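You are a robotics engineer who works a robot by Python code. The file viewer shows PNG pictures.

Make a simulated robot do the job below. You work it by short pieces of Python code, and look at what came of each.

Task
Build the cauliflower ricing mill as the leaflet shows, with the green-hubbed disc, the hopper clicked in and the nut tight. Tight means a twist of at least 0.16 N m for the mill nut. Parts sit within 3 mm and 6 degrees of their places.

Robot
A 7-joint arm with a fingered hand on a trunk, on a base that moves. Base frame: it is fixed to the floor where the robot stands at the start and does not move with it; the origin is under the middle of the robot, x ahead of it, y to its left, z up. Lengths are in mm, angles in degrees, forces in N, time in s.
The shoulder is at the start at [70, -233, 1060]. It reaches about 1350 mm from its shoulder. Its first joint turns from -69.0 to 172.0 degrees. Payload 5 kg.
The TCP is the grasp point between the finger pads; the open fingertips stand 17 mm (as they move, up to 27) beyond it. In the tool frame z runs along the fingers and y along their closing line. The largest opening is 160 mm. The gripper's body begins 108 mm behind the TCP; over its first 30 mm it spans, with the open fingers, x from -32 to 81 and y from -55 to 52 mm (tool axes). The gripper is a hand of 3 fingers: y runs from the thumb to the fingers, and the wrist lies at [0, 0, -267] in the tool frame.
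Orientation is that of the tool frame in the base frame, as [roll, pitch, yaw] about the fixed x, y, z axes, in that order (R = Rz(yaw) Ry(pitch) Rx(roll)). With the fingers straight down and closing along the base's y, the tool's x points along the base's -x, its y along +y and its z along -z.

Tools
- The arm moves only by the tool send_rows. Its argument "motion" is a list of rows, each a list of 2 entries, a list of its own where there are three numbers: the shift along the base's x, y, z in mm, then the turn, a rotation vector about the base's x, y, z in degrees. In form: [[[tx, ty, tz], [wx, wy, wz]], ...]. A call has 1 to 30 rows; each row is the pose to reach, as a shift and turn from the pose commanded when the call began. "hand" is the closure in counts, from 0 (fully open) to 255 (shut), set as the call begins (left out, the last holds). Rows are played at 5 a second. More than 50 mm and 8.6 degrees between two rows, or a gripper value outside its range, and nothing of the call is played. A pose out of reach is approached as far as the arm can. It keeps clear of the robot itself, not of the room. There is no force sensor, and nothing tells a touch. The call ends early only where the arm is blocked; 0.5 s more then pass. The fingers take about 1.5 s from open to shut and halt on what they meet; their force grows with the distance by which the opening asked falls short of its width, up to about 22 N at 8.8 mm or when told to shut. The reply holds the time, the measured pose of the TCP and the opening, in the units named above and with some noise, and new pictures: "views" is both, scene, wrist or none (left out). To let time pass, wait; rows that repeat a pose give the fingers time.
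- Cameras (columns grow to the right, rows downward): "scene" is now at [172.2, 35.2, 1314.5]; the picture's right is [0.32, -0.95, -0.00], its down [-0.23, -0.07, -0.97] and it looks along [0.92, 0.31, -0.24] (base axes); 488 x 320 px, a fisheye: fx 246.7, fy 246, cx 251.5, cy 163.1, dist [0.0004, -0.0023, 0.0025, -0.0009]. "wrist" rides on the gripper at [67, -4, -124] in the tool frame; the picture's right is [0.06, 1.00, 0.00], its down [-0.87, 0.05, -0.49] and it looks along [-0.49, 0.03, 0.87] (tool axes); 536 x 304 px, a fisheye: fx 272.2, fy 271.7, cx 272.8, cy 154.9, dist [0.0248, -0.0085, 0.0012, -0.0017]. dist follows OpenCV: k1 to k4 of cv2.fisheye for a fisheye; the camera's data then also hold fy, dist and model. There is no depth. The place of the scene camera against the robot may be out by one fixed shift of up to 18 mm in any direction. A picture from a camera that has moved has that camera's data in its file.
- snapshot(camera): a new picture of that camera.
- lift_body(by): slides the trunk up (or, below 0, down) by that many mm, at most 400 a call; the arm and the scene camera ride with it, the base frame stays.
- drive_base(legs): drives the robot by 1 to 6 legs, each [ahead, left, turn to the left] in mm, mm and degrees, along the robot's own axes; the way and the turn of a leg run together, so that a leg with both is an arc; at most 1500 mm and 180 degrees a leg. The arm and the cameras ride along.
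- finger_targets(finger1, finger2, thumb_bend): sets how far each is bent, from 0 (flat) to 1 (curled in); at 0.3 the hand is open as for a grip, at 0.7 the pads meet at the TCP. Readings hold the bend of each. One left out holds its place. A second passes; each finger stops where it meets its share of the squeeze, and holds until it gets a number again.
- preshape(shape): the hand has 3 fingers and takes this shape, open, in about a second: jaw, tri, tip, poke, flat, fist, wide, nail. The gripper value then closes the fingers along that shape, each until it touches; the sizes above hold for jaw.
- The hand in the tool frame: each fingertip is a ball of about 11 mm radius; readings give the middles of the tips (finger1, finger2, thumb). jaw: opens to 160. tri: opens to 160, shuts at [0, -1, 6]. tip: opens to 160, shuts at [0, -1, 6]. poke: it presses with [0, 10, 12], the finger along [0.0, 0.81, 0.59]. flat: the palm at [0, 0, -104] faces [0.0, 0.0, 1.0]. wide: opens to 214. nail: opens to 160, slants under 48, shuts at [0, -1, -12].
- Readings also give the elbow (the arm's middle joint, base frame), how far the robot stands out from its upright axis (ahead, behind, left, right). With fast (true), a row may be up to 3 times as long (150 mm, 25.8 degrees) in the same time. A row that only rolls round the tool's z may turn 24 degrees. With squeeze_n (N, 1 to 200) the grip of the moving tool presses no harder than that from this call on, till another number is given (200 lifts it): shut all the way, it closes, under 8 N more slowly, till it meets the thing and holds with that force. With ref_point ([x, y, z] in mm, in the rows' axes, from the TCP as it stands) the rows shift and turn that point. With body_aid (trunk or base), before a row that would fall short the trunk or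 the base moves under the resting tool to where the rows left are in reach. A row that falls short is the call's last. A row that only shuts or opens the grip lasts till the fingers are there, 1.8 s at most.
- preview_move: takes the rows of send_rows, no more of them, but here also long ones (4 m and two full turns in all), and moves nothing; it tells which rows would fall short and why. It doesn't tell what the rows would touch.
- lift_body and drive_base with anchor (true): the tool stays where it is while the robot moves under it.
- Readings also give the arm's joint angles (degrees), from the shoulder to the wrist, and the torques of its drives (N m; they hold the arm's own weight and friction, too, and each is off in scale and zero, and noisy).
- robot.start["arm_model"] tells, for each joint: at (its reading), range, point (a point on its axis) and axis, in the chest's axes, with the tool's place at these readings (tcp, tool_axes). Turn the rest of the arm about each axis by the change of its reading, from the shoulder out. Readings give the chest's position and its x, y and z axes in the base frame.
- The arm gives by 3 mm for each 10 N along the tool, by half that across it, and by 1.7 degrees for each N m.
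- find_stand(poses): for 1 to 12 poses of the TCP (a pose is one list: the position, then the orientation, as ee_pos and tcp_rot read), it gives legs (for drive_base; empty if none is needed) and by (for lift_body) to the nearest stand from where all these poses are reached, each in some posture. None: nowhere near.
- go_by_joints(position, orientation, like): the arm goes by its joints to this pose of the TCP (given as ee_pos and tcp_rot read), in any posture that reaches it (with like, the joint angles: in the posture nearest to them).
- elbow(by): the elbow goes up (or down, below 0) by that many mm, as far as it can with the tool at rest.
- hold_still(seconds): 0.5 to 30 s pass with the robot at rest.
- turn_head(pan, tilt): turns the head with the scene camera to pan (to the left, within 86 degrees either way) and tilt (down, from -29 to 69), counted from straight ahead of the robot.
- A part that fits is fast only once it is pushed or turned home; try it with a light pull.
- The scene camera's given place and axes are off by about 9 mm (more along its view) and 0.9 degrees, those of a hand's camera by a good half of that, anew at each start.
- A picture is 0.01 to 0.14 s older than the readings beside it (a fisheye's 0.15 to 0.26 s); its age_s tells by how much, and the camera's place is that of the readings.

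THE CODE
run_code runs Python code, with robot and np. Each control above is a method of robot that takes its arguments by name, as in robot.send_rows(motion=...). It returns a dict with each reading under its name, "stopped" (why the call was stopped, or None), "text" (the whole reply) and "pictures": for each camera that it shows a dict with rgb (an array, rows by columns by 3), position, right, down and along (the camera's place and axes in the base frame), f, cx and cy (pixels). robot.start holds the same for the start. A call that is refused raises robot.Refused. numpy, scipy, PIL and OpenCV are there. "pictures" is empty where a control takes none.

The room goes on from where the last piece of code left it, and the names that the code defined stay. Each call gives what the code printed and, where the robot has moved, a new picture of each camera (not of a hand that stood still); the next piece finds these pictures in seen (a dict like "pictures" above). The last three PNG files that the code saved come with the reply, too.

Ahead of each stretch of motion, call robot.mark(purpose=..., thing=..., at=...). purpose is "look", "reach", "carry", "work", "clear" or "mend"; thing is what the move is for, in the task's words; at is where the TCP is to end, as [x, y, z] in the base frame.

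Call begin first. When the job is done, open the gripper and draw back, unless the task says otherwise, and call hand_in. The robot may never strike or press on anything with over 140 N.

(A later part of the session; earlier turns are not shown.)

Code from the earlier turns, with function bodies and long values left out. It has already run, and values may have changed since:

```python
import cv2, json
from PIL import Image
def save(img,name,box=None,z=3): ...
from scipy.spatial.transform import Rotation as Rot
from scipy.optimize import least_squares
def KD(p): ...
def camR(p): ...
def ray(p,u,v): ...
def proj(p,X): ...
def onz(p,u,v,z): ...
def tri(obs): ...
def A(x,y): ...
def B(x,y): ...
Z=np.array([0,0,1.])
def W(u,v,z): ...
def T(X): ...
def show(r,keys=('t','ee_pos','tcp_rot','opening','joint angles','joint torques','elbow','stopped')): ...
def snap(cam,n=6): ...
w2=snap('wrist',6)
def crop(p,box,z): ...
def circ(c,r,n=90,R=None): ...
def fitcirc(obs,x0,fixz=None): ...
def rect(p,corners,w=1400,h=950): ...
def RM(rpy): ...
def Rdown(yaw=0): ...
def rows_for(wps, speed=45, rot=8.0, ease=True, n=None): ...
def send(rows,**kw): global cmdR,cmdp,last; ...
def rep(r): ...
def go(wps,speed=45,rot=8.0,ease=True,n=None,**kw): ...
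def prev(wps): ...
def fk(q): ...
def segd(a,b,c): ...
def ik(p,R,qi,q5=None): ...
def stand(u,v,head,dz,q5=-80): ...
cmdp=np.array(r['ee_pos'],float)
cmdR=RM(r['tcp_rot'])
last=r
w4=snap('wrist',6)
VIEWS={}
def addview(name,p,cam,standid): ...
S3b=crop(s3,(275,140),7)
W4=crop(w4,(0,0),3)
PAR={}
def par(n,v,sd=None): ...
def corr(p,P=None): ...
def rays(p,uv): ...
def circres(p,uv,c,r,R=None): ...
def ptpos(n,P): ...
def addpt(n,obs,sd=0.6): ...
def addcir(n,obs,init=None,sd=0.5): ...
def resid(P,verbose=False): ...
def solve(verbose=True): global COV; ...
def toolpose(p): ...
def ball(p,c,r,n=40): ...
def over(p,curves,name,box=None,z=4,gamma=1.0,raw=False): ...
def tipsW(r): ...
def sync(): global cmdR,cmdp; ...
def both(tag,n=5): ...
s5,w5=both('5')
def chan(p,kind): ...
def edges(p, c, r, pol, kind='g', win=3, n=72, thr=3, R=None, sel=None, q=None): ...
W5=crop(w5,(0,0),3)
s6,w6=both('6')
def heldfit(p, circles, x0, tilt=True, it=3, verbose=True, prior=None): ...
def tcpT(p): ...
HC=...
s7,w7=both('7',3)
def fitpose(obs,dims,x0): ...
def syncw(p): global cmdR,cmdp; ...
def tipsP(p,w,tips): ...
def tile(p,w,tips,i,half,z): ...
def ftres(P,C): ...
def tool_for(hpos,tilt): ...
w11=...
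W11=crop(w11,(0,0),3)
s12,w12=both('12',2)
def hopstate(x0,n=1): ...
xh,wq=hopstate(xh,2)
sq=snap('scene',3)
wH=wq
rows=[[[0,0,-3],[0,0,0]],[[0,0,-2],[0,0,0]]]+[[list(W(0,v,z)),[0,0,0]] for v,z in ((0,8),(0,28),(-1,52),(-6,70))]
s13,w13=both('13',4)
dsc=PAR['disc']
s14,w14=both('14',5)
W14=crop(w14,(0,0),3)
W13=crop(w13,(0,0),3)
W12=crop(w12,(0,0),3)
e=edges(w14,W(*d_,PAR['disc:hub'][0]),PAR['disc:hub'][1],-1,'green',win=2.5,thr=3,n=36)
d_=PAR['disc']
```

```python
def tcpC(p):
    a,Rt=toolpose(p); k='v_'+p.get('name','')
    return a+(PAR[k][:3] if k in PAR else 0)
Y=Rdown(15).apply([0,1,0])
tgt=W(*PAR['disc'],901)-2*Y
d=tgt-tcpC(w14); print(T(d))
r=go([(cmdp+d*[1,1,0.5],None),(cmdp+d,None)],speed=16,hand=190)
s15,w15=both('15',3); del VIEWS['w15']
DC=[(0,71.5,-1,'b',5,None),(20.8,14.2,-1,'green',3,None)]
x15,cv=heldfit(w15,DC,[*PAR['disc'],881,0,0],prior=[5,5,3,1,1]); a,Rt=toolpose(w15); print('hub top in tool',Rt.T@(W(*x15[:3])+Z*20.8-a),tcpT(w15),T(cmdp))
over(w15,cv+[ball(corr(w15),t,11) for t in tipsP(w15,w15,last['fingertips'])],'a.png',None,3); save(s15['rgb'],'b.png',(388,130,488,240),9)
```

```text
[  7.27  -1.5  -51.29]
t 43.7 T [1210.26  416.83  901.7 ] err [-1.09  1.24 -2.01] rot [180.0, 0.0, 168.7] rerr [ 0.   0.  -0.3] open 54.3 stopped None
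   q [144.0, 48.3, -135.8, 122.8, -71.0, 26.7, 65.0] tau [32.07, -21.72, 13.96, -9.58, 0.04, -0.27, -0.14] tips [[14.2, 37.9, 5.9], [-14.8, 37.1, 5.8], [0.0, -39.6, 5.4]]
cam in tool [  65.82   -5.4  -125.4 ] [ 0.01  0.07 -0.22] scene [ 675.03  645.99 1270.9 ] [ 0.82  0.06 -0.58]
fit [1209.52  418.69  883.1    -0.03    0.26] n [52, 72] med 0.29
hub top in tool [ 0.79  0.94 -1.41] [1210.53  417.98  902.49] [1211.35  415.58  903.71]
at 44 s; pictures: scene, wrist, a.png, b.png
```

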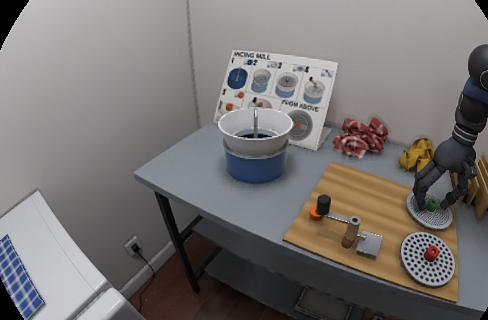

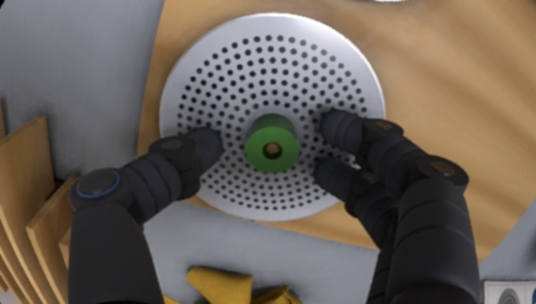

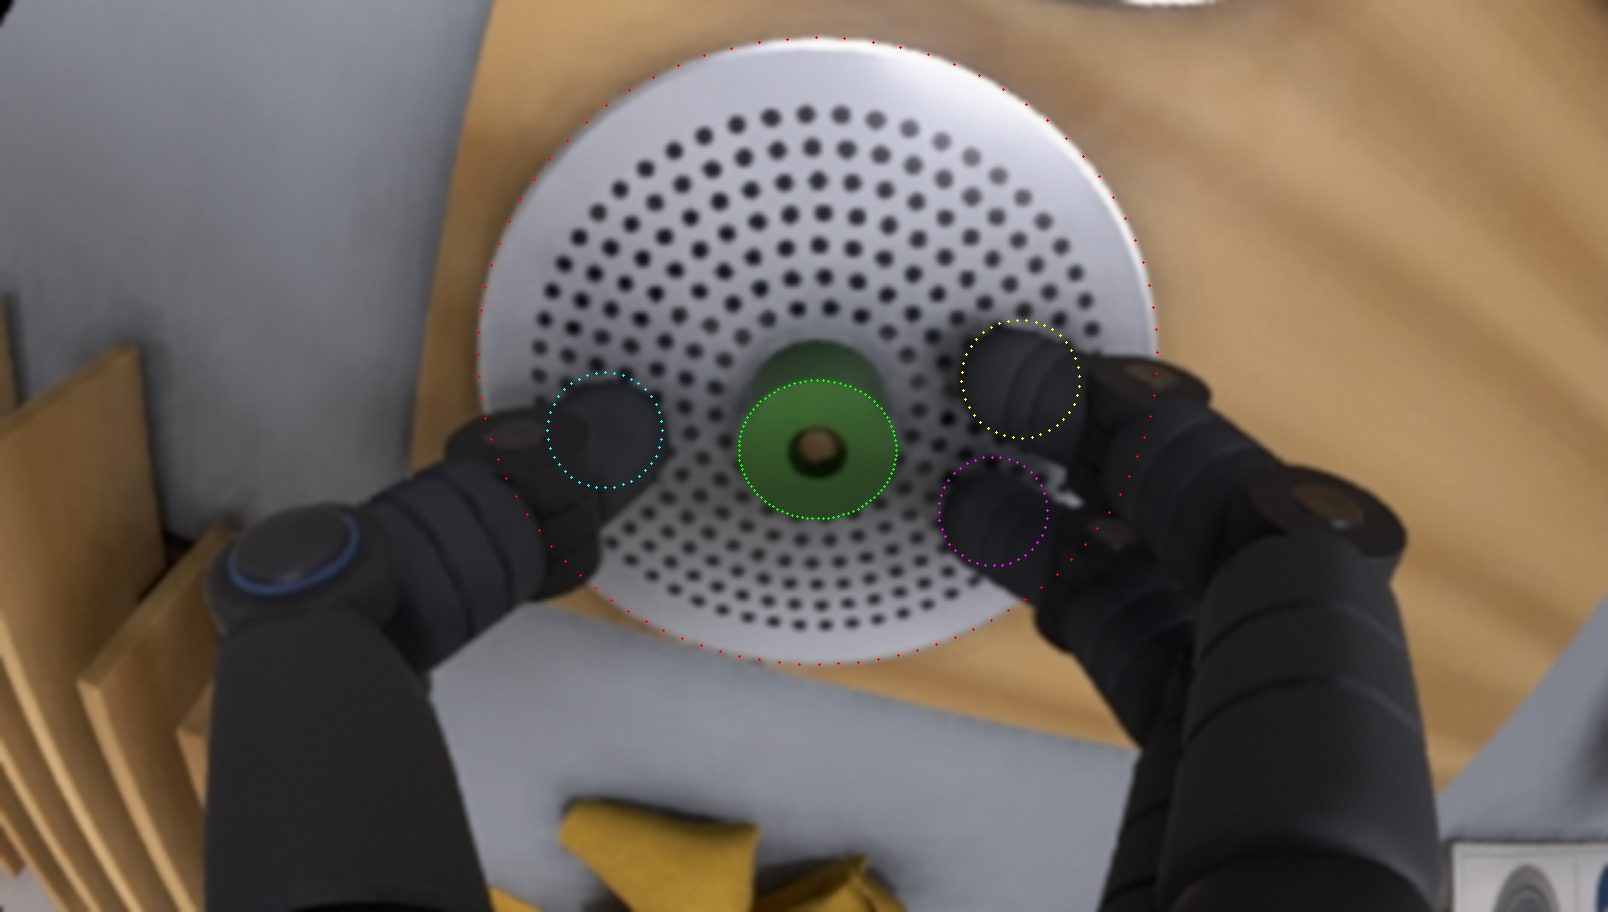

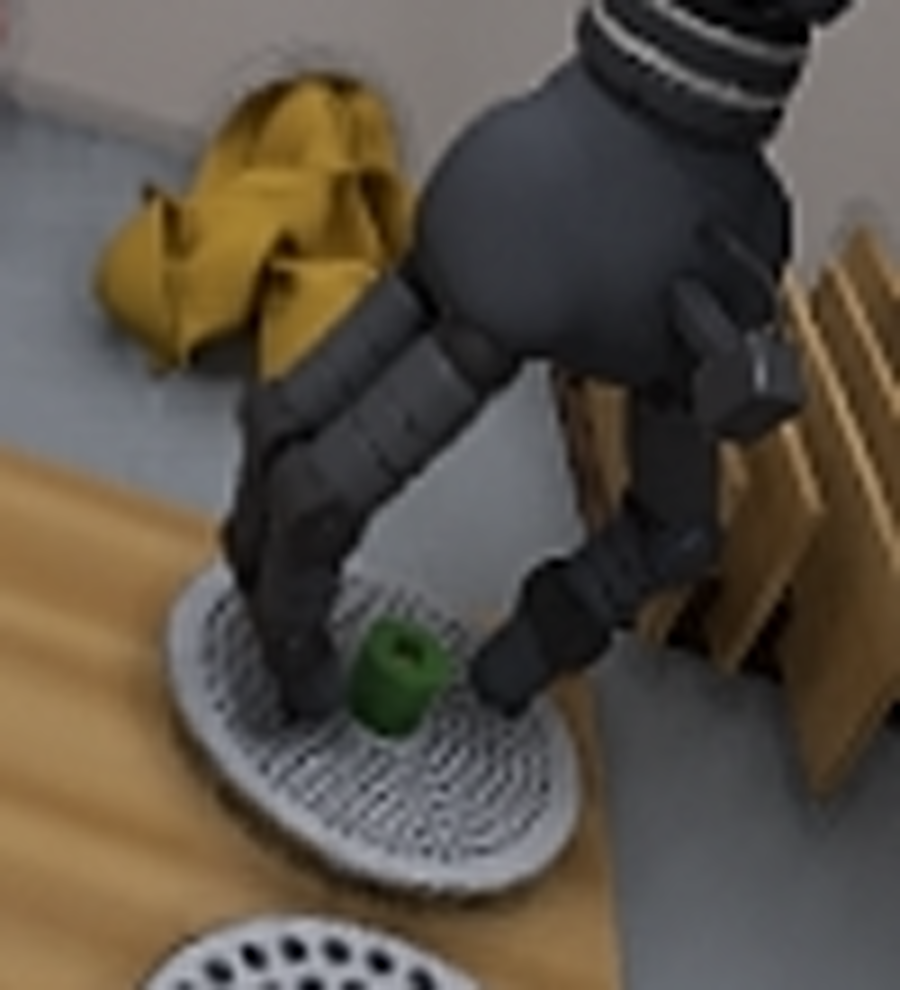

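```python
from scipy import ndimage as ndi
def dots(p,thr=10):
    g=p['rgb'].astype(float).mean(2); dog=ndi.gaussian_filter(g,3.2)-ndi.gaussian_filter(g,1.3); bg=ndi.gaussian_filter(g,4)
    sc=dog/(bg+10)*100
    mx=(ndi.maximum_filter(sc,5)==sc)&(sc>thr); out=[]
    for y,x in zip(*np.nonzero(mx)):
        if not(2<x<g.shape[1]-3 and 2<y<g.shape[0]-3): continue
        H=np.array([[sc[y,x+1]-2*sc[y,x]+sc[y,x-1],(sc[y+1,x+1]-sc[y+1,x-1]-sc[y-1,x+1]+sc[y-1,x-1])/4],[0,sc[y+1,x]-2*sc[y,x]+sc[y-1,x]]]);H[1,0]=H[0,1]
        ev=np.linalg.eigvalsh(H)
        if ev[1]>=0 or ev[0]/ev[1]>2.6: continue
        out.append(np.array([x,y])-np.linalg.solve(H,[(sc[y,x+1]-sc[y,x-1])/2,(sc[y+1,x]-sc[y-1,x])/2]))
    return np.array(out)
def RmT(x): return Rot.from_rotvec(W(x[3],x[4],0),degrees=True).as_matrix()
def dotpolar(q,uv,x):
    R=RmT(x); d=rays(q,uv)@R; o=(q['position']-W(*x[:3]))@R; X=o+d*(-o[2]/d[:,2])[:,None]; return np.hypot(X[:,0],X[:,1]),np.degrees(np.arctan2(X[:,1],X[:,0]))
uv=dots(w14); rr,aa=dotpolar(corr(w14),uv,[*PAR['disc'],882,0,0]); print(np.round(np.sort(rr[(rr>17)&(rr<64)])[::6],1))
r=send([[[0,0,0],[0,0,0]]],hand=255)
robot.mark(purpose='carry',thing='green-hubbed disc',at=list(map(float,W(1175,914,972))))
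r=go([(cmdp+Z*30,None)],speed=12)
s16,w16=both('16',3); del VIEWS['w16']
over(w16,[ball(corr(w16),t,11) for t in tipsP(w16,w16,last['fingertips'])],'a.png',None,3); save(s16['rgb'],'b.png',(388,130,488,240),9)
```

```text
[20.3 20.8 20.9 26.7 26.9 27.  27.1 27.1 33.  33.1 33.2 33.2 33.3 39.1 39.2 39.2 39.3 39.4 39.4 39.5 45.2 45.3 45.4 45.4 45.5 45.5 45.6 51.3 51.4 51.4 51.5
 51.6 51.6 51.7 51.7 51.7 57.6 57.7 57.8 57.8 57.8 57.8 57.9 57.9 58. ]
t 46.4 T [1209.81  416.61  901.9 ] err [-1.54  1.03 -1.81] rot [180.0, -0.1, 168.8] rerr [-0.03  0.1  -0.2 ] open 19.1 stopped None
   q [144.0, 48.2, -135.7, 122.8, -71.0, 26.8, 65.1] tau [32.05, -21.95, 14.8, -9.83, 0.23, -0.32, -0.08] tips [[15.0, 17.6, 5.6], [-15.1, 16.8, 6.5], [-0.5, -21.6, 3.9]]
t 47.5 T [1209.74  418.8   932.3 ] err [-1.61  3.22 -1.41] rot [180.0, 0.0, 168.8] rerr [ 0.   0.  -0.2] open 17.8 stopped None
   q [145.8, 47.9, -134.4, 121.8, -73.0, 29.5, 64.1] tau [31.61, -22.32, 14.52, -10.4, -0.11, -0.32, -0.13] tips [[15.0, 17.6, 5.6], [-15.1, 16.8, 6.5], [-1.0, -20.9, 4.3]]
cam in tool [  66.98   -5.62 -124.7 ] [ 0.03 -0.03 -0.2 ] scene [ 675.17  645.95 1270.8 ] [ 0.82  0.06 -0.58]
at 47 s; pictures: scene, wrist, a.png, b.png
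```

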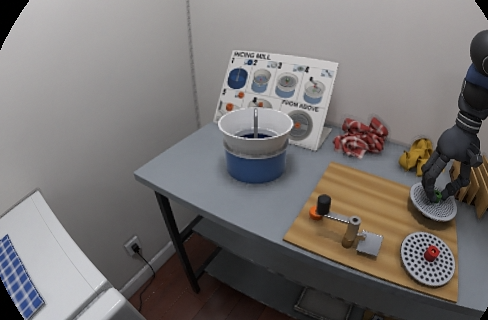

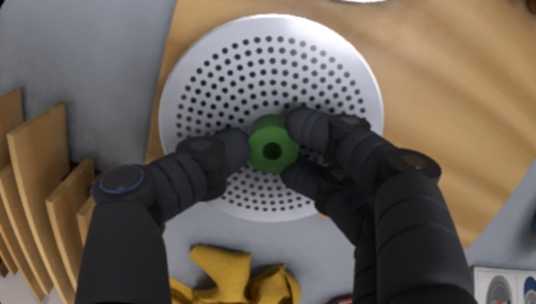

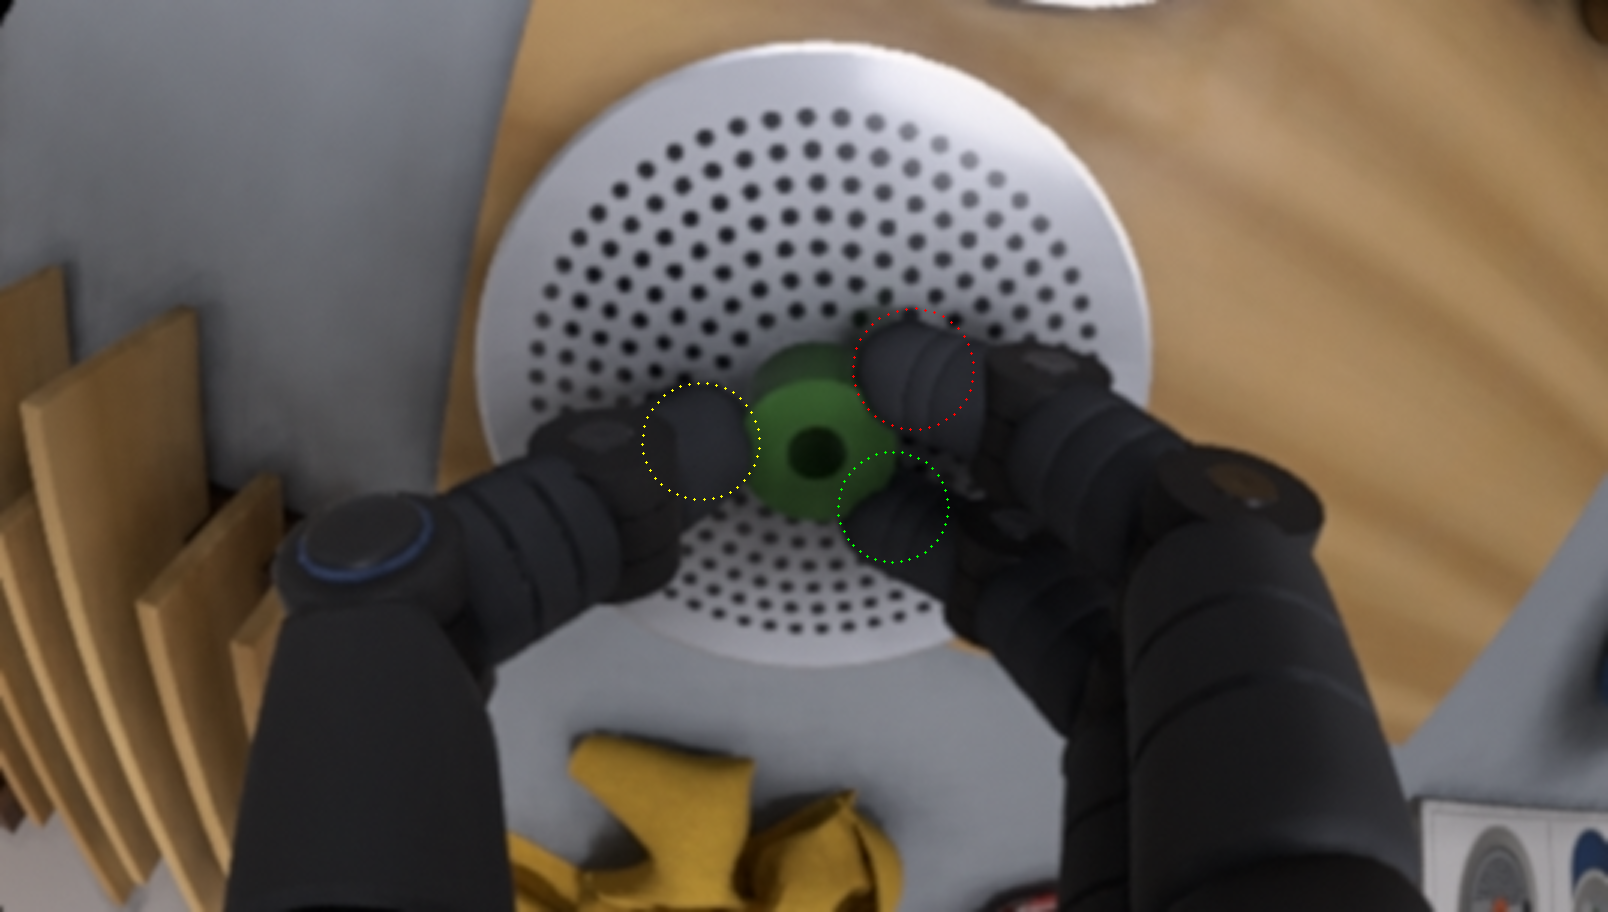

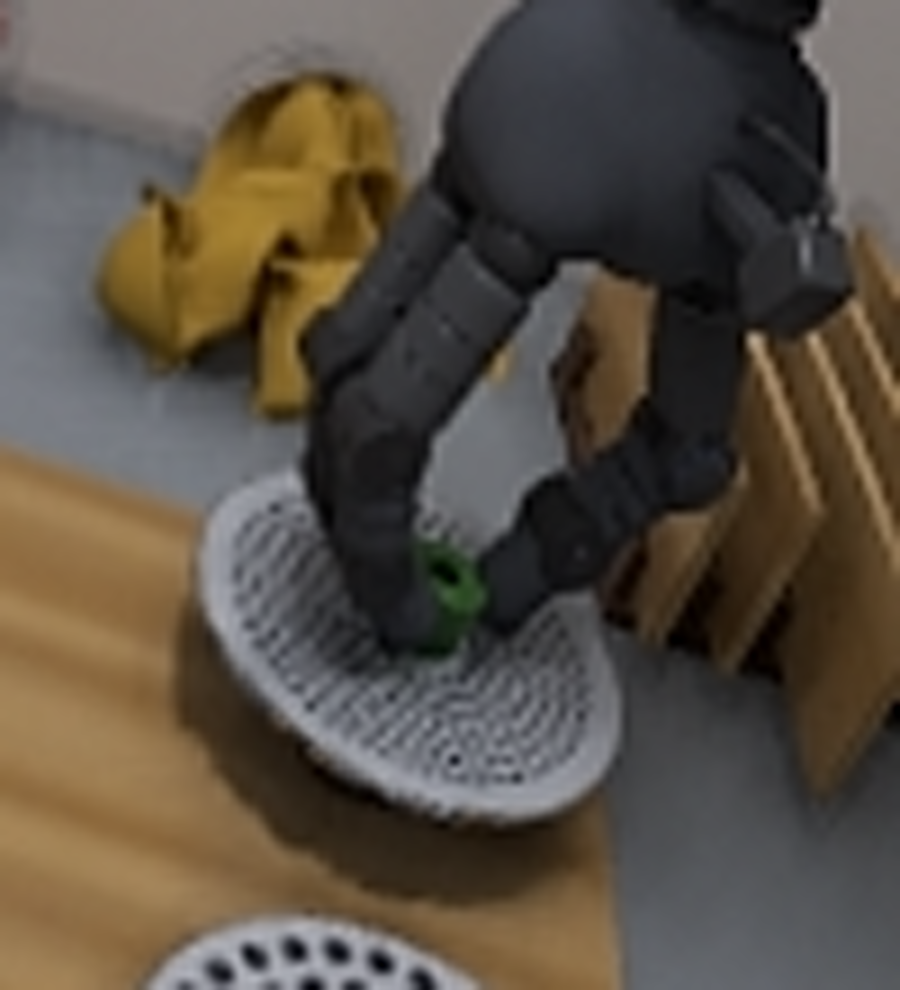

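```python
RINGS=20.85+6.15*np.arange(7)
def discfit(p,x0,verbose=True):
    q=corr(p); uv=dots(p); x=np.array(x0,float)
    for tol in (2.8,1.5,0.6,0.4):
        rr,_=dotpolar(q,uv,x); k=np.argmin(np.abs(rr[:,None]-RINGS),1); m=np.abs(rr-RINGS[k])<tol
        s=least_squares(lambda y:dotpolar(q,uv[m],y)[0]-RINGS[k[m]],x,loss='soft_l1',f_scale=0.1); x=s.x
    a,Rt=toolpose(p); it=Rt.T@(W(*x[:3])-a)
    if verbose: print('disc',x,'n',m.sum(),'rms %.2f'%s.fun.std(),'in tool',it,'normal in tool',np.degrees(Rt.T@RmT(x)[:,2])[:2])
    return x,it
x,_=discfit(w14,[*PAR['disc'],882,0,0]); x,it=discfit(w15,[*PAR['disc'],883.5,0,0])
def pred(p,it,x=None):
    a,Rt=toolpose(p); return [*T(a+Rt@it),*([0,0] if x is None else x[3:])]
x16,it16=discfit(w16,pred(w16,it))
xh13,_=heldfit(w13,HC[:2],[*PAR['bowl'],1005,0,0],tilt=False); xh13t,_=heldfit(w13,HC[:2],xh13)
print('spindle in w13',[T(onz(corr(w13),*W13(*q)[1:],PAR[n][0])) for n,q in (('bowl:tip',(836,399)),('bowl:sh',(829,270)))])
b=PAR['bowl']; tg=W(*b,0)-Rdown(15).apply([it16[0],it16[1],0])
r=go([(W(1205,450,1020),None),(W(1190,700,1088),None),(tg+Z*1086,None)],speed=38)
s17,w17=both('17',5); del VIEWS['w17']
x17,it17=discfit(w17,pred(w17,it16,x16))
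over(w17,[circ(W(*b,1005),96.3),circ(W(*b,1005),92),circ(W(*x17[:3]),71.5,90,RmT(x17))],'a.png',None,3); save(s17['rgb'],'b.png',(205,50,315,170),9)
```

```text
disc [1209.22  418.04  881.96   -0.23   -0.11] n 268 rms 0.08 in tool [-6.41 -1.56 71.16] normal in tool [0.03 0.24]
disc [1209.67  418.67  883.48   -0.05   -0.03] n 214 rms 0.07 in tool [ 0.65  0.9  19.01] normal in tool [0.02 0.01]
disc [1208.8   419.61  912.95   -0.7    -1.24] n 166 rms 0.07 in tool [ 0.04  0.48 19.4 ] normal in tool [1.04 0.87]
fit [1175.91  914.49 1003.03   -0.     -0.  ] n [57, 62] med 0.1
fit [1175.9   914.67 1003.07   -0.26    0.01] n [57, 62] med 0.09
spindle in w13 [array([1175.07,  914.37, 1040.34]), array([1174.89,  913.7 ,  937.51])]
t 51.9 T [1172.42  915.73 1084.8 ] err [-2.5   2.16 -1.2 ] rot [180.0, 0.0, 168.8] rerr [ 0.   0.  -0.2] open 18.2 stopped None
   q [138.8, 1.3, -114.7, 85.8, -71.3, 50.1, 82.0] tau [42.09, 12.28, 11.59, -14.83, 0.09, -0.36, -0.08] tips [[15.4, 17.1, 6.2], [-15.1, 16.8, 6.5], [-1.0, -20.9, 4.3]]
cam in tool [  66.14   -4.74 -124.3 ] [ 0.07  0.02 -0.12] scene [ 675.26  650.55 1270.3 ] [ 0.81  0.06 -0.58]
disc [1171.96  917.74 1065.21   -1.1    -1.06] n 164 rms 0.07 in tool [ 0.01  0.49 19.2 ] normal in tool [0.81 1.29]
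at 52 s; pictures: scene, wrist, a.png, b.png
```

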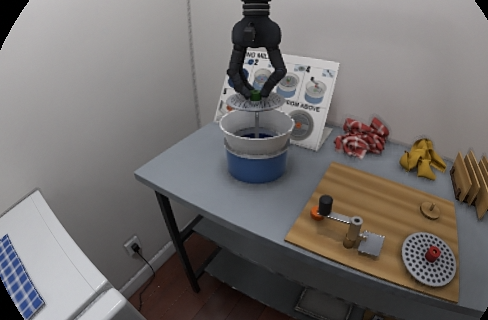

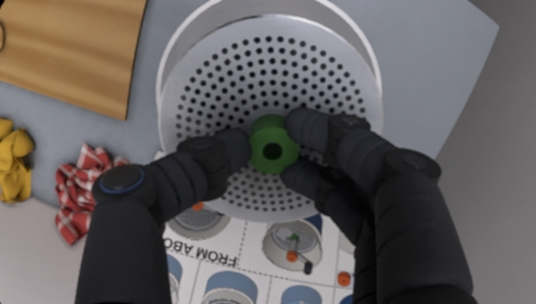

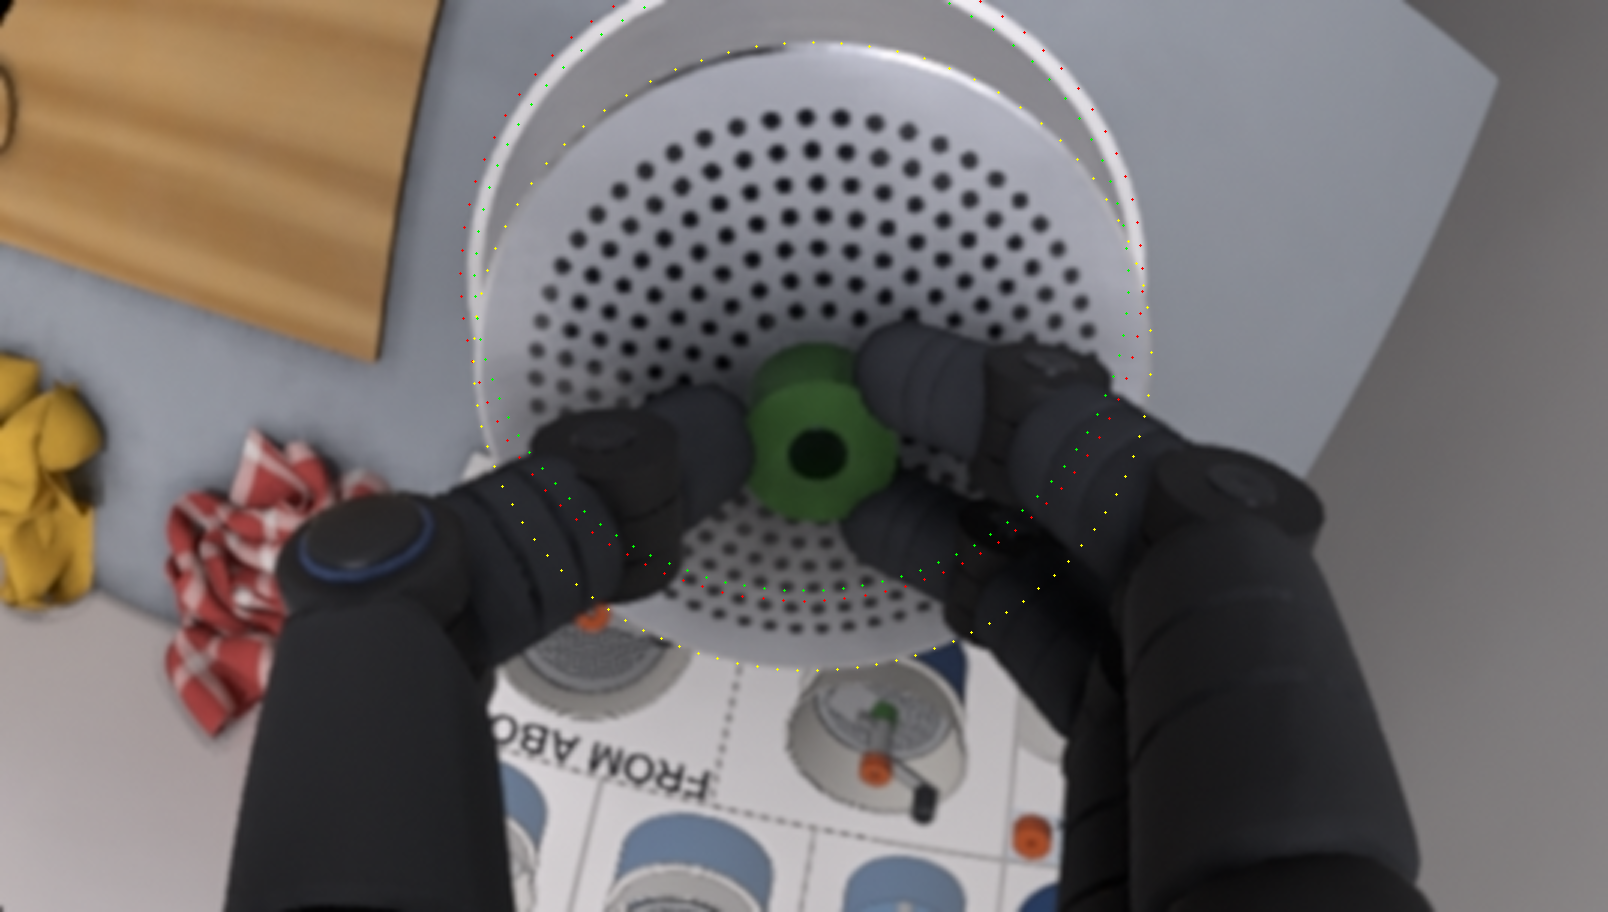

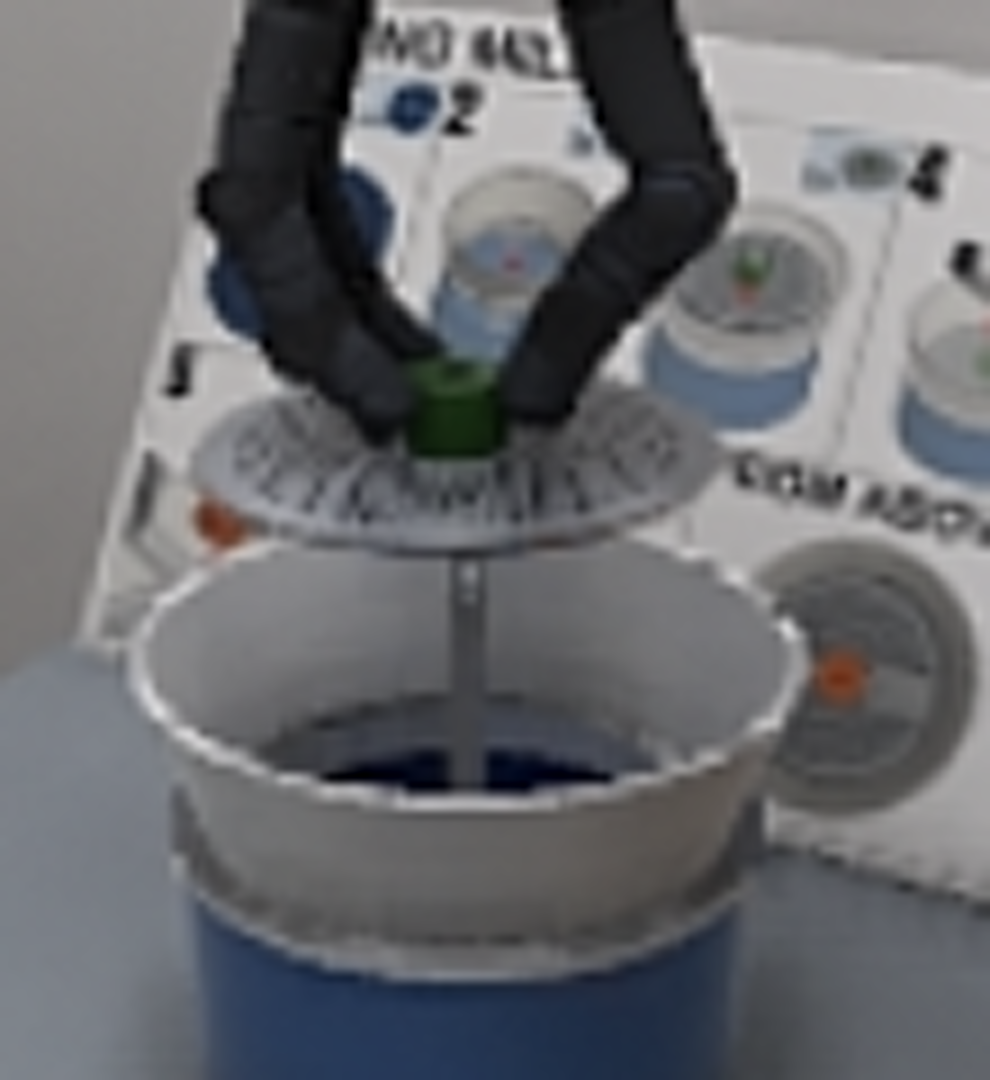

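```python
def rimfit(p,x0,rows=(0,75),zsd=0.5,verbose=True):
    sel=lambda a,g: rows[0]<a[1]<rows[1]
    q=corr(p); x=np.array(x0[:3],float)
    for win in (5,2.5,2):
        E=[np.array([e[1:] for e in edges(p,W(*x),c[1],c[2],'g',win=win,thr=5,n=180,sel=sel,q=q)]) for c in HC[:2]]
        s=least_squares(lambda y:np.concatenate([circres(q,e,W(*y),c[1]) for e,c in zip(E,HC[:2])]+[[(y[2]-x0[2])/zsd*0.3]]),x,loss='soft_l1',f_scale=0.3); x=s.x
    if verbose: print('rim',x,[len(e) for e in E],'rms %.2f'%s.fun.std())
    return x
for p in (w13,w17): rimfit(p,[*PAR['bowl'],1003.5],(0,60),5); rimfit(p,[*PAR['bowl'],1003.5],(0,60),0.01)
rimfit(w13,[*PAR['bowl'],1003.5],(0,300),5)
addview('w17',w17,'w',2); W17=crop(w17,(0,0),3)
for n,q in (('leafnut6',(875,770)),('leafnut5',(1032,836)),('boardBL',(378,361)),('tableFL',(1499,80))):
    print(n,T(onz(corr(w17),*W17(*q)[1:],T(ptpos(n,PAR))[2]))-T(ptpos(n,PAR)))
for n,q in (('leafnut6',(893,797)),('leafnut5',(1054,864)),('boardBL',(378,377)),('tableFL',(1528,88))):
    print(n,T(onz(corr(w13),*W13(*q)[1:],T(ptpos(n,PAR))[2]))-T(ptpos(n,PAR)))
del VIEWS['w17']
dd=PAR['disc']
over(s17,[circ(W(*dd,870),30,20),np.array([W(*dd,z) for z in (870,880,900)])],'a.png',(405,185,455,235),18)
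```

```text
rim [1175.99  914.6  1003.3 ] [32, 36] rms 0.08
rim [1176.03  914.61 1003.5 ] [32, 36] rms 0.08
rim [1174.55  915.6  1003.51] [36, 38] rms 0.08
rim [1174.56  915.6  1003.5 ] [36, 38] rms 0.09
rim [1175.91  914.49 1003.02] [148, 155] rms 0.19
leafnut6 [-0.72  1.05  0.  ]
leafnut5 [-2.82 -1.01  0.  ]
boardBL [-2.79  2.42  0.  ]
tableFL [-0.94  4.12  0.  ]
leafnut6 [-0.9  -0.38  0.  ]
leafnut5 [-1.95 -1.09  0.  ]
boardBL [-0.27  1.57  0.  ]
tableFL [ 0.4  -0.16  0.  ]
at 52 s; pictures: a.png
```

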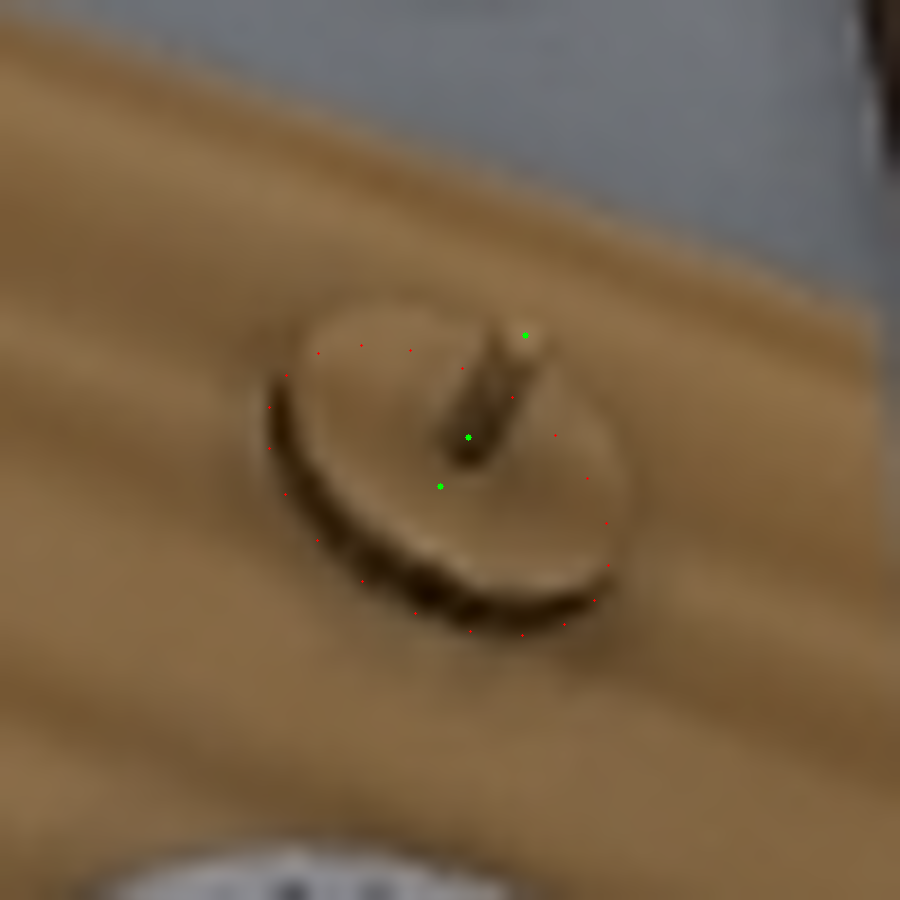

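```python
def blobc(p,uv,rad,thr_frac=0.5):
    g=p['rgb'].astype(float).mean(2); return uv
o=[];o2=[]
for p,tq,sq_ in ((wH,(807,621),(812,344)),(w13,(836,399),(829,270))):
    x=rimfit(p,[*PAR['bowl'],1004.5],(0,300),5); q=dict(corr(p)); q['position']=q['position']-W(*x)
    o.append((q,*crop(p,(0,0),3)(*tq)[1:])); o2.append((q,*crop(p,(0,0),3)(*sq_)[1:]))
X,e=tri(o); print('tip rel rim',T(X),e); X2,e=tri(o2); print('sh rel rim',T(X2),e)
for q,u,v in o: print([T(onz(q,u,v,z)) for z in (35,36,37)])
for q,u,v in o2: print([T(onz(q,u,v,z)) for z in (-67,)])
save(wH['rgb'],'a.png',(240,90,300,220),10); save(w13['rgb'],'b.png',(250,65,305,145),14)
```

```text
rim [1175.48  914.14 1005.16] [110, 124] rms 0.17
rim [1175.91  914.49 1003.02] [148, 155] rms 0.19
tip rel rim [ 0.26  0.21 34.75] [array([0.2, 0. ]), array([-0.1, -0. ])]
sh rel rim [  0.58  -0.11 -71.81] [array([-0.1, -0. ]), array([0.1, 0. ])]
[array([ 0.07,  0.07, 35.  ]), array([-0.73, -0.17, 36.  ]), array([-1.53, -0.4 , 37.  ])]
[array([ 0.14,  0.25, 35.  ]), array([-0.28,  0.09, 36.  ]), array([-0.71, -0.07, 37.  ])]
[array([ -1.15,  -0.52, -67.  ])]
[array([ -0.64,  -0.65, -67.  ])]
at 52 s; pictures: a.png, b.png
```

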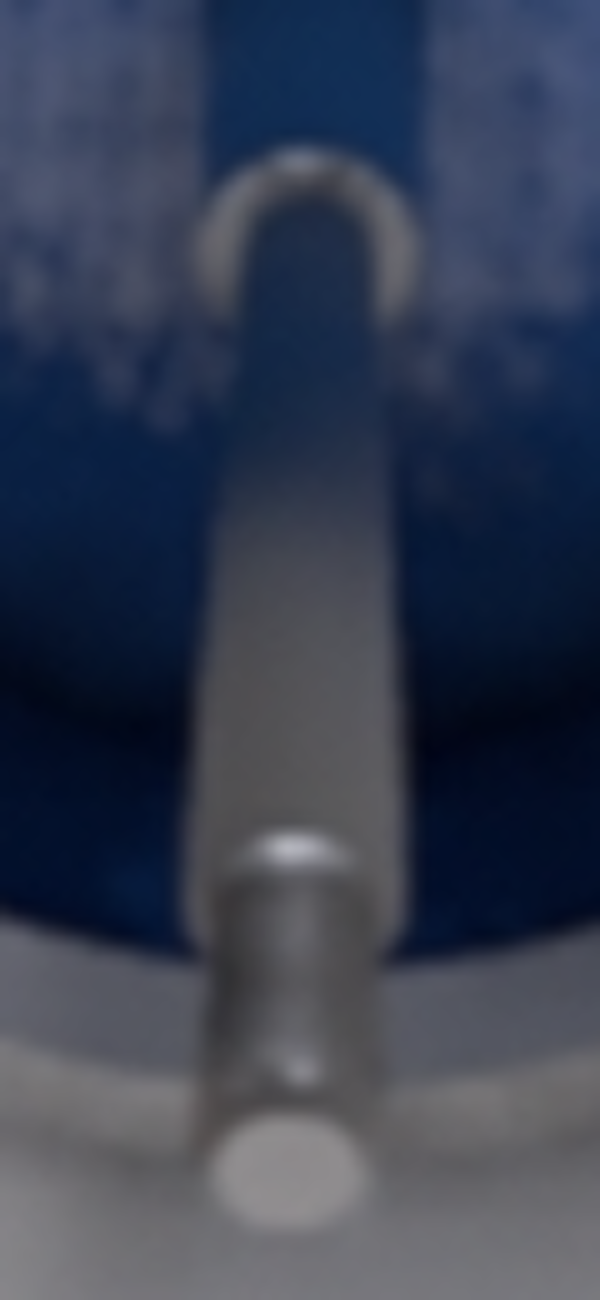

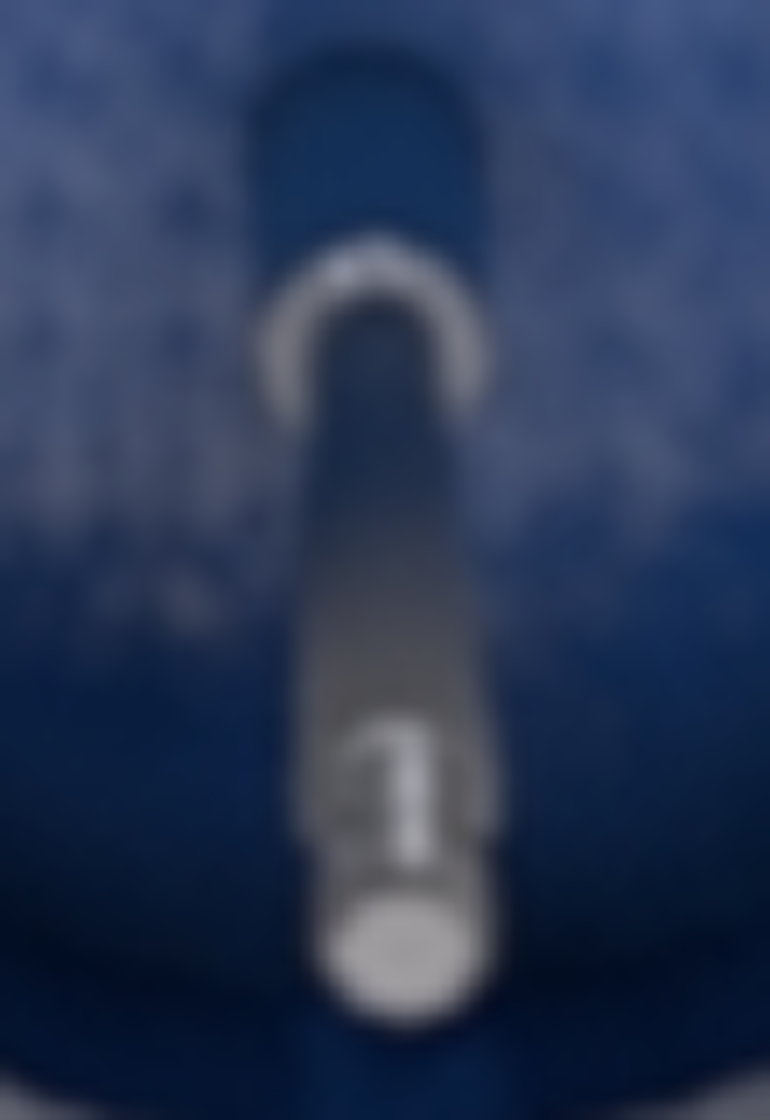

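```python
def align(x,rim,ztop,level=True):
    # returns the commanded pose that puts the held point x (with tilt) over the rim's centre at rim z + ztop
    dR=Rot.from_rotvec(-W(x[3],x[4],0),degrees=True) if level else Rot.identity()
    c=W(*x[:3]); return c,W(rim[0]+0.2,rim[1]+0.1,rim[2]+ztop)-c,dR
def goalign(p,x,rim,ztop,level=True):
    c,d,dR=align(x,rim,ztop,level); a,_=toolpose(p)
    dp=d+dR.apply(a-c)-(a-c); print('shift',T(dp)); return cmdp+dp,dR*cmdR
rim17=rimfit(w17,[*PAR['bowl'],1003.5],(0,60),5)
P,R=goalign(w17,x17,rim17,41)
r=go([(P+Z*8,R),(P,R)],speed=8)
s18,w18=both('18',4); del VIEWS['w18']
x18,it18=discfit(w18,pred(w18,it17)); rim18=rimfit(w18,rim17,(0,90),5); print('disc - rim',x18[:3]-rim18)
over(w18,[circ(W(*rim18),96.3),circ(W(*rim18),92),circ(W(*x18[:3]),71.5,90,RmT(x18))],'a.png',None,3); save(s18['rgb'],'b.png',(205,50,315,170),9)
```

```text
rim [1174.55  915.6  1003.51] [36, 38] rms 0.08
shift [  3.15  -2.41 -20.72]
t 53.0 T [1176.56  913.41 1064.  ] err [-1.51  2.24 -1.28] rot [178.5, -0.5, 168.9] rerr [ 0.22 -0.19 -0.11] open 18.2 stopped None
   q [137.0, 2.8, -114.3, 87.4, -69.4, 48.2, 83.8] tau [42.18, 10.53, 12.1, -14.24, 0.18, -0.28, -0.05] tips [[15.4, 17.1, 6.2], [-15.1, 16.8, 6.5], [-1.0, -20.9, 4.3]]
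cam in tool [  66.34   -4.37 -123.78] [ 0.01 -0.19 -0.17] scene [ 675.52  650.24 1269.6 ] [ 0.81  0.06 -0.58]
disc [1175.84  915.68 1044.03    0.03   -0.31] n 163 rms 0.07 in tool [ 0.01  0.49 19.19] normal in tool [0.8 1.3]
rim [1175.47  914.52 1003.59] [45, 49] rms 0.10
disc - rim [ 0.37  1.15 40.44]
at 53 s; pictures: scene, wrist, a.png, b.png
```

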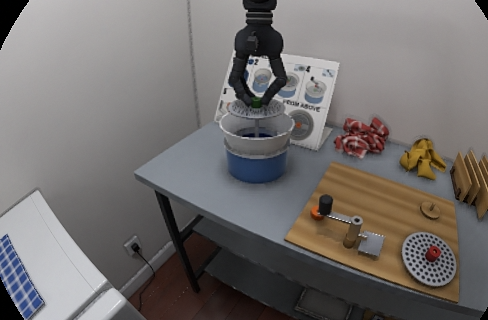

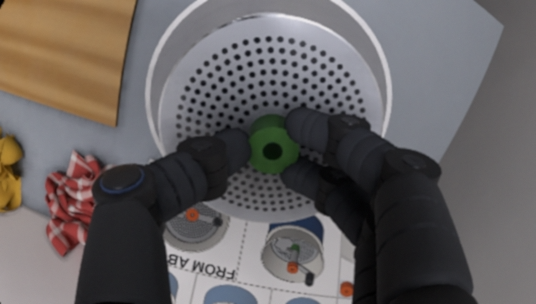

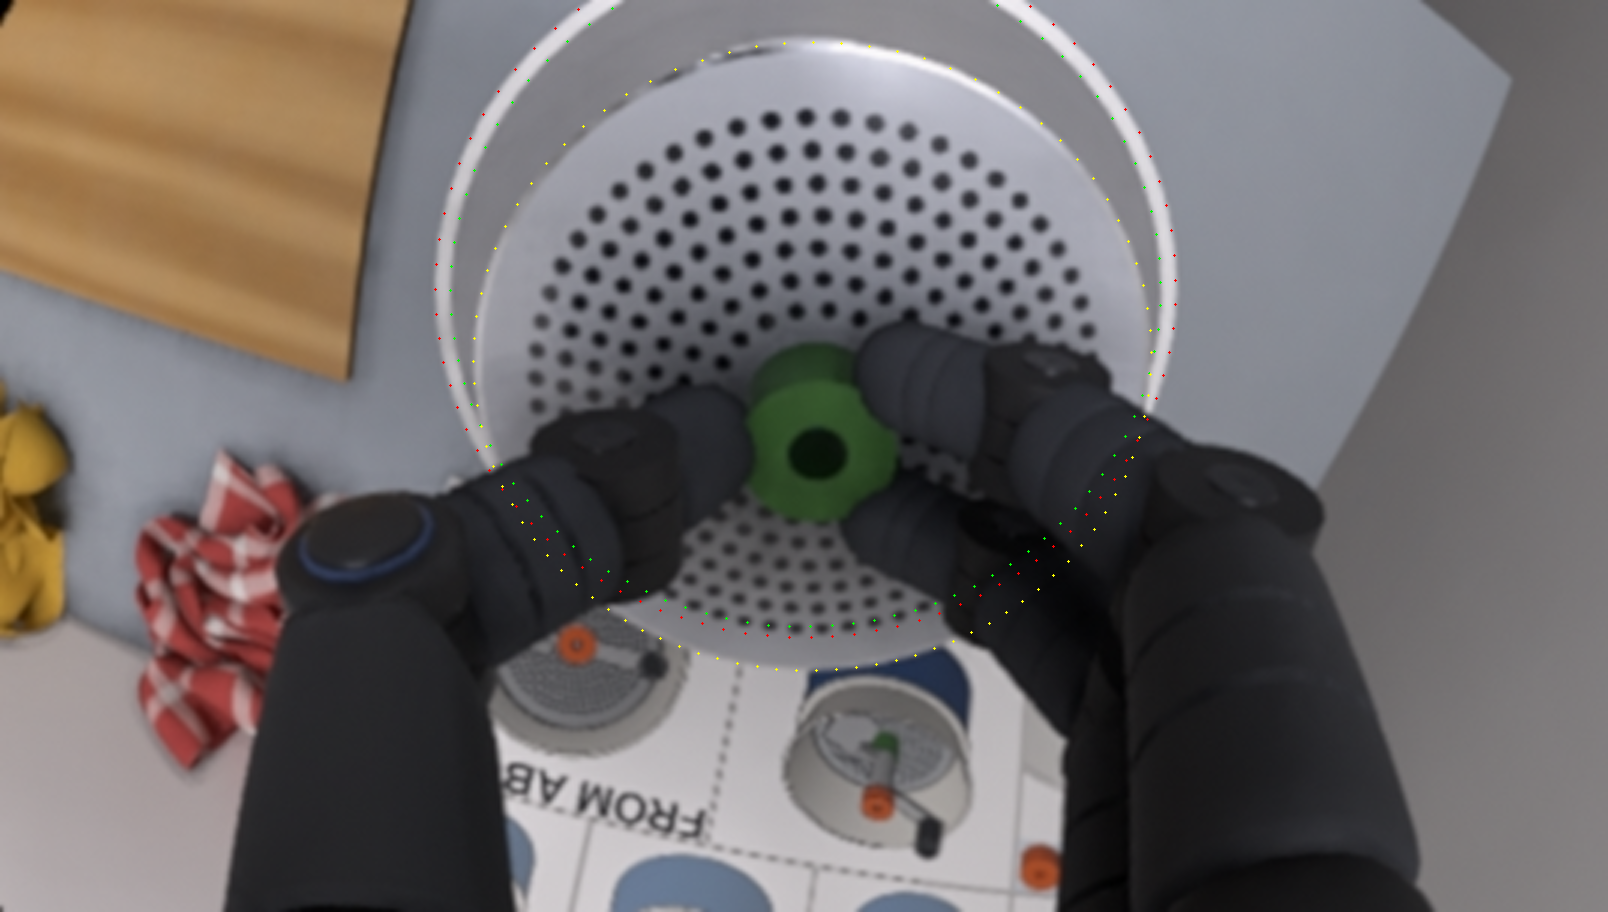

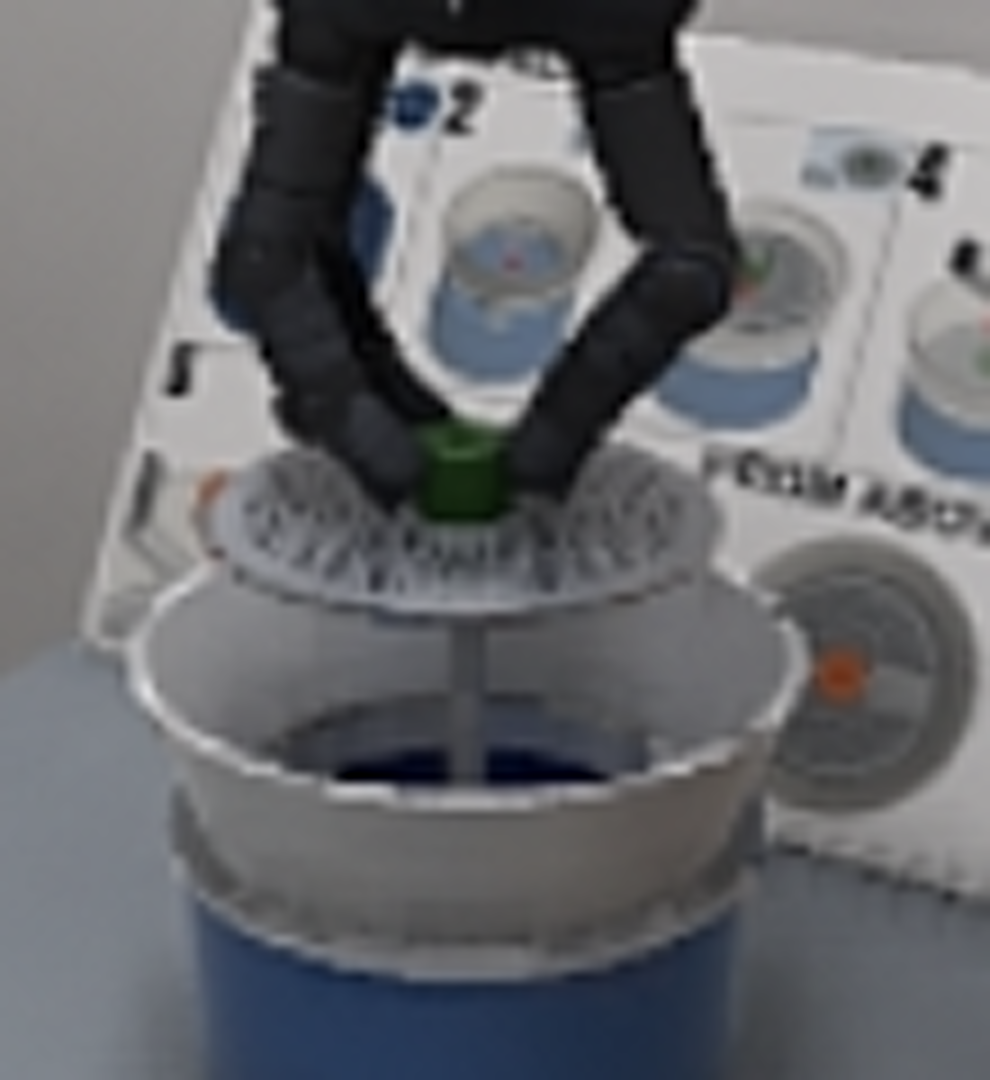

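```python
def discstep(x,rim,it,n=2):
    w=snap('wrist',n); w.update(cam='w',stand=2,name='q')
    x,it=discfit(w,pred(w,it)); rim=rimfit(w,rim,(0,110),5); print('   disc - rim',x[:3]-rim,'give',tcpT(w)-T(cmdp)); return w,x,rim,it
P,R=goalign(w18,x18,rim18,25)
r=go([(P+Z*14,R),(P,R)],speed=4)
wq,xq,rimq,itq=discstep(x18,rim18,it18)
if abs(itq[2]-it18[2])<1 and abs(xq[2]-rimq[2]-25)<2:
    P,R=goalign(wq,xq,rimq,5,level=False)
    r=go([(P+Z*16,R),(P,R)],speed=5)
    wq,xq,rimq,itq=discstep(xq,rimq,itq)
save(wq['rgb'],'a.png',None,3)
```

```text
shift [ -0.07  -1.04 -15.44]
t 54.4 T [1176.64  911.89 1048.1 ] err [-1.37  1.77 -1.74] rot [178.7, -1.2, 169.0] rerr [-0.12  0.13 -0.01] open 18.2 stopped None
   q [135.8, 3.0, -114.2, 88.0, -69.1, 47.3, 84.3] tau [43.52, 10.78, 12.29, -14.18, 0.07, -0.43, -0.05] tips [[15.4, 17.1, 6.2], [-15.1, 16.8, 6.5], [-1.0, -20.9, 4.3]]
disc [1175.53  913.91 1029.51   -0.22    0.22] n 163 rms 0.06 in tool [ 0.03  0.5  19.2 ] normal in tool [0.74 1.31]
rim [1174.55  914.17 1004.48] [51, 55] rms 0.10
   disc - rim [ 0.98 -0.26 25.03] give [-1.88  3.02 -1.14]
shift [ -0.78   0.36 -20.03]
t 55.9 T [1175.52  912.57 1026.9 ] err [-1.69  2.1  -2.91] rot [178.7, -1.2, 169.0] rerr [-0.12  0.13 -0.01] open 18.2 stopped None
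   q [134.5, 3.3, -114.1, 89.5, -67.9, 45.5, 85.9] tau [44.67, 9.68, 12.88, -14.04, 0.13, -0.24, -0.07] tips [[15.4, 17.1, 6.2], [-15.1, 16.8, 6.5], [-1.0, -20.9, 4.3]]
disc [1174.06  915.22 1008.72   -0.6     0.72] n 166 rms 0.06 in tool [ 0.14  0.44 19.25] normal in tool [0.28 1.46]
rim [1174.76  915.56 1004.68] [46, 50] rms 0.11
   disc - rim [-0.7  -0.34  4.04] give [-2.45  4.1  -1.86]
at 56 s; pictures: scene, wrist, a.png
```

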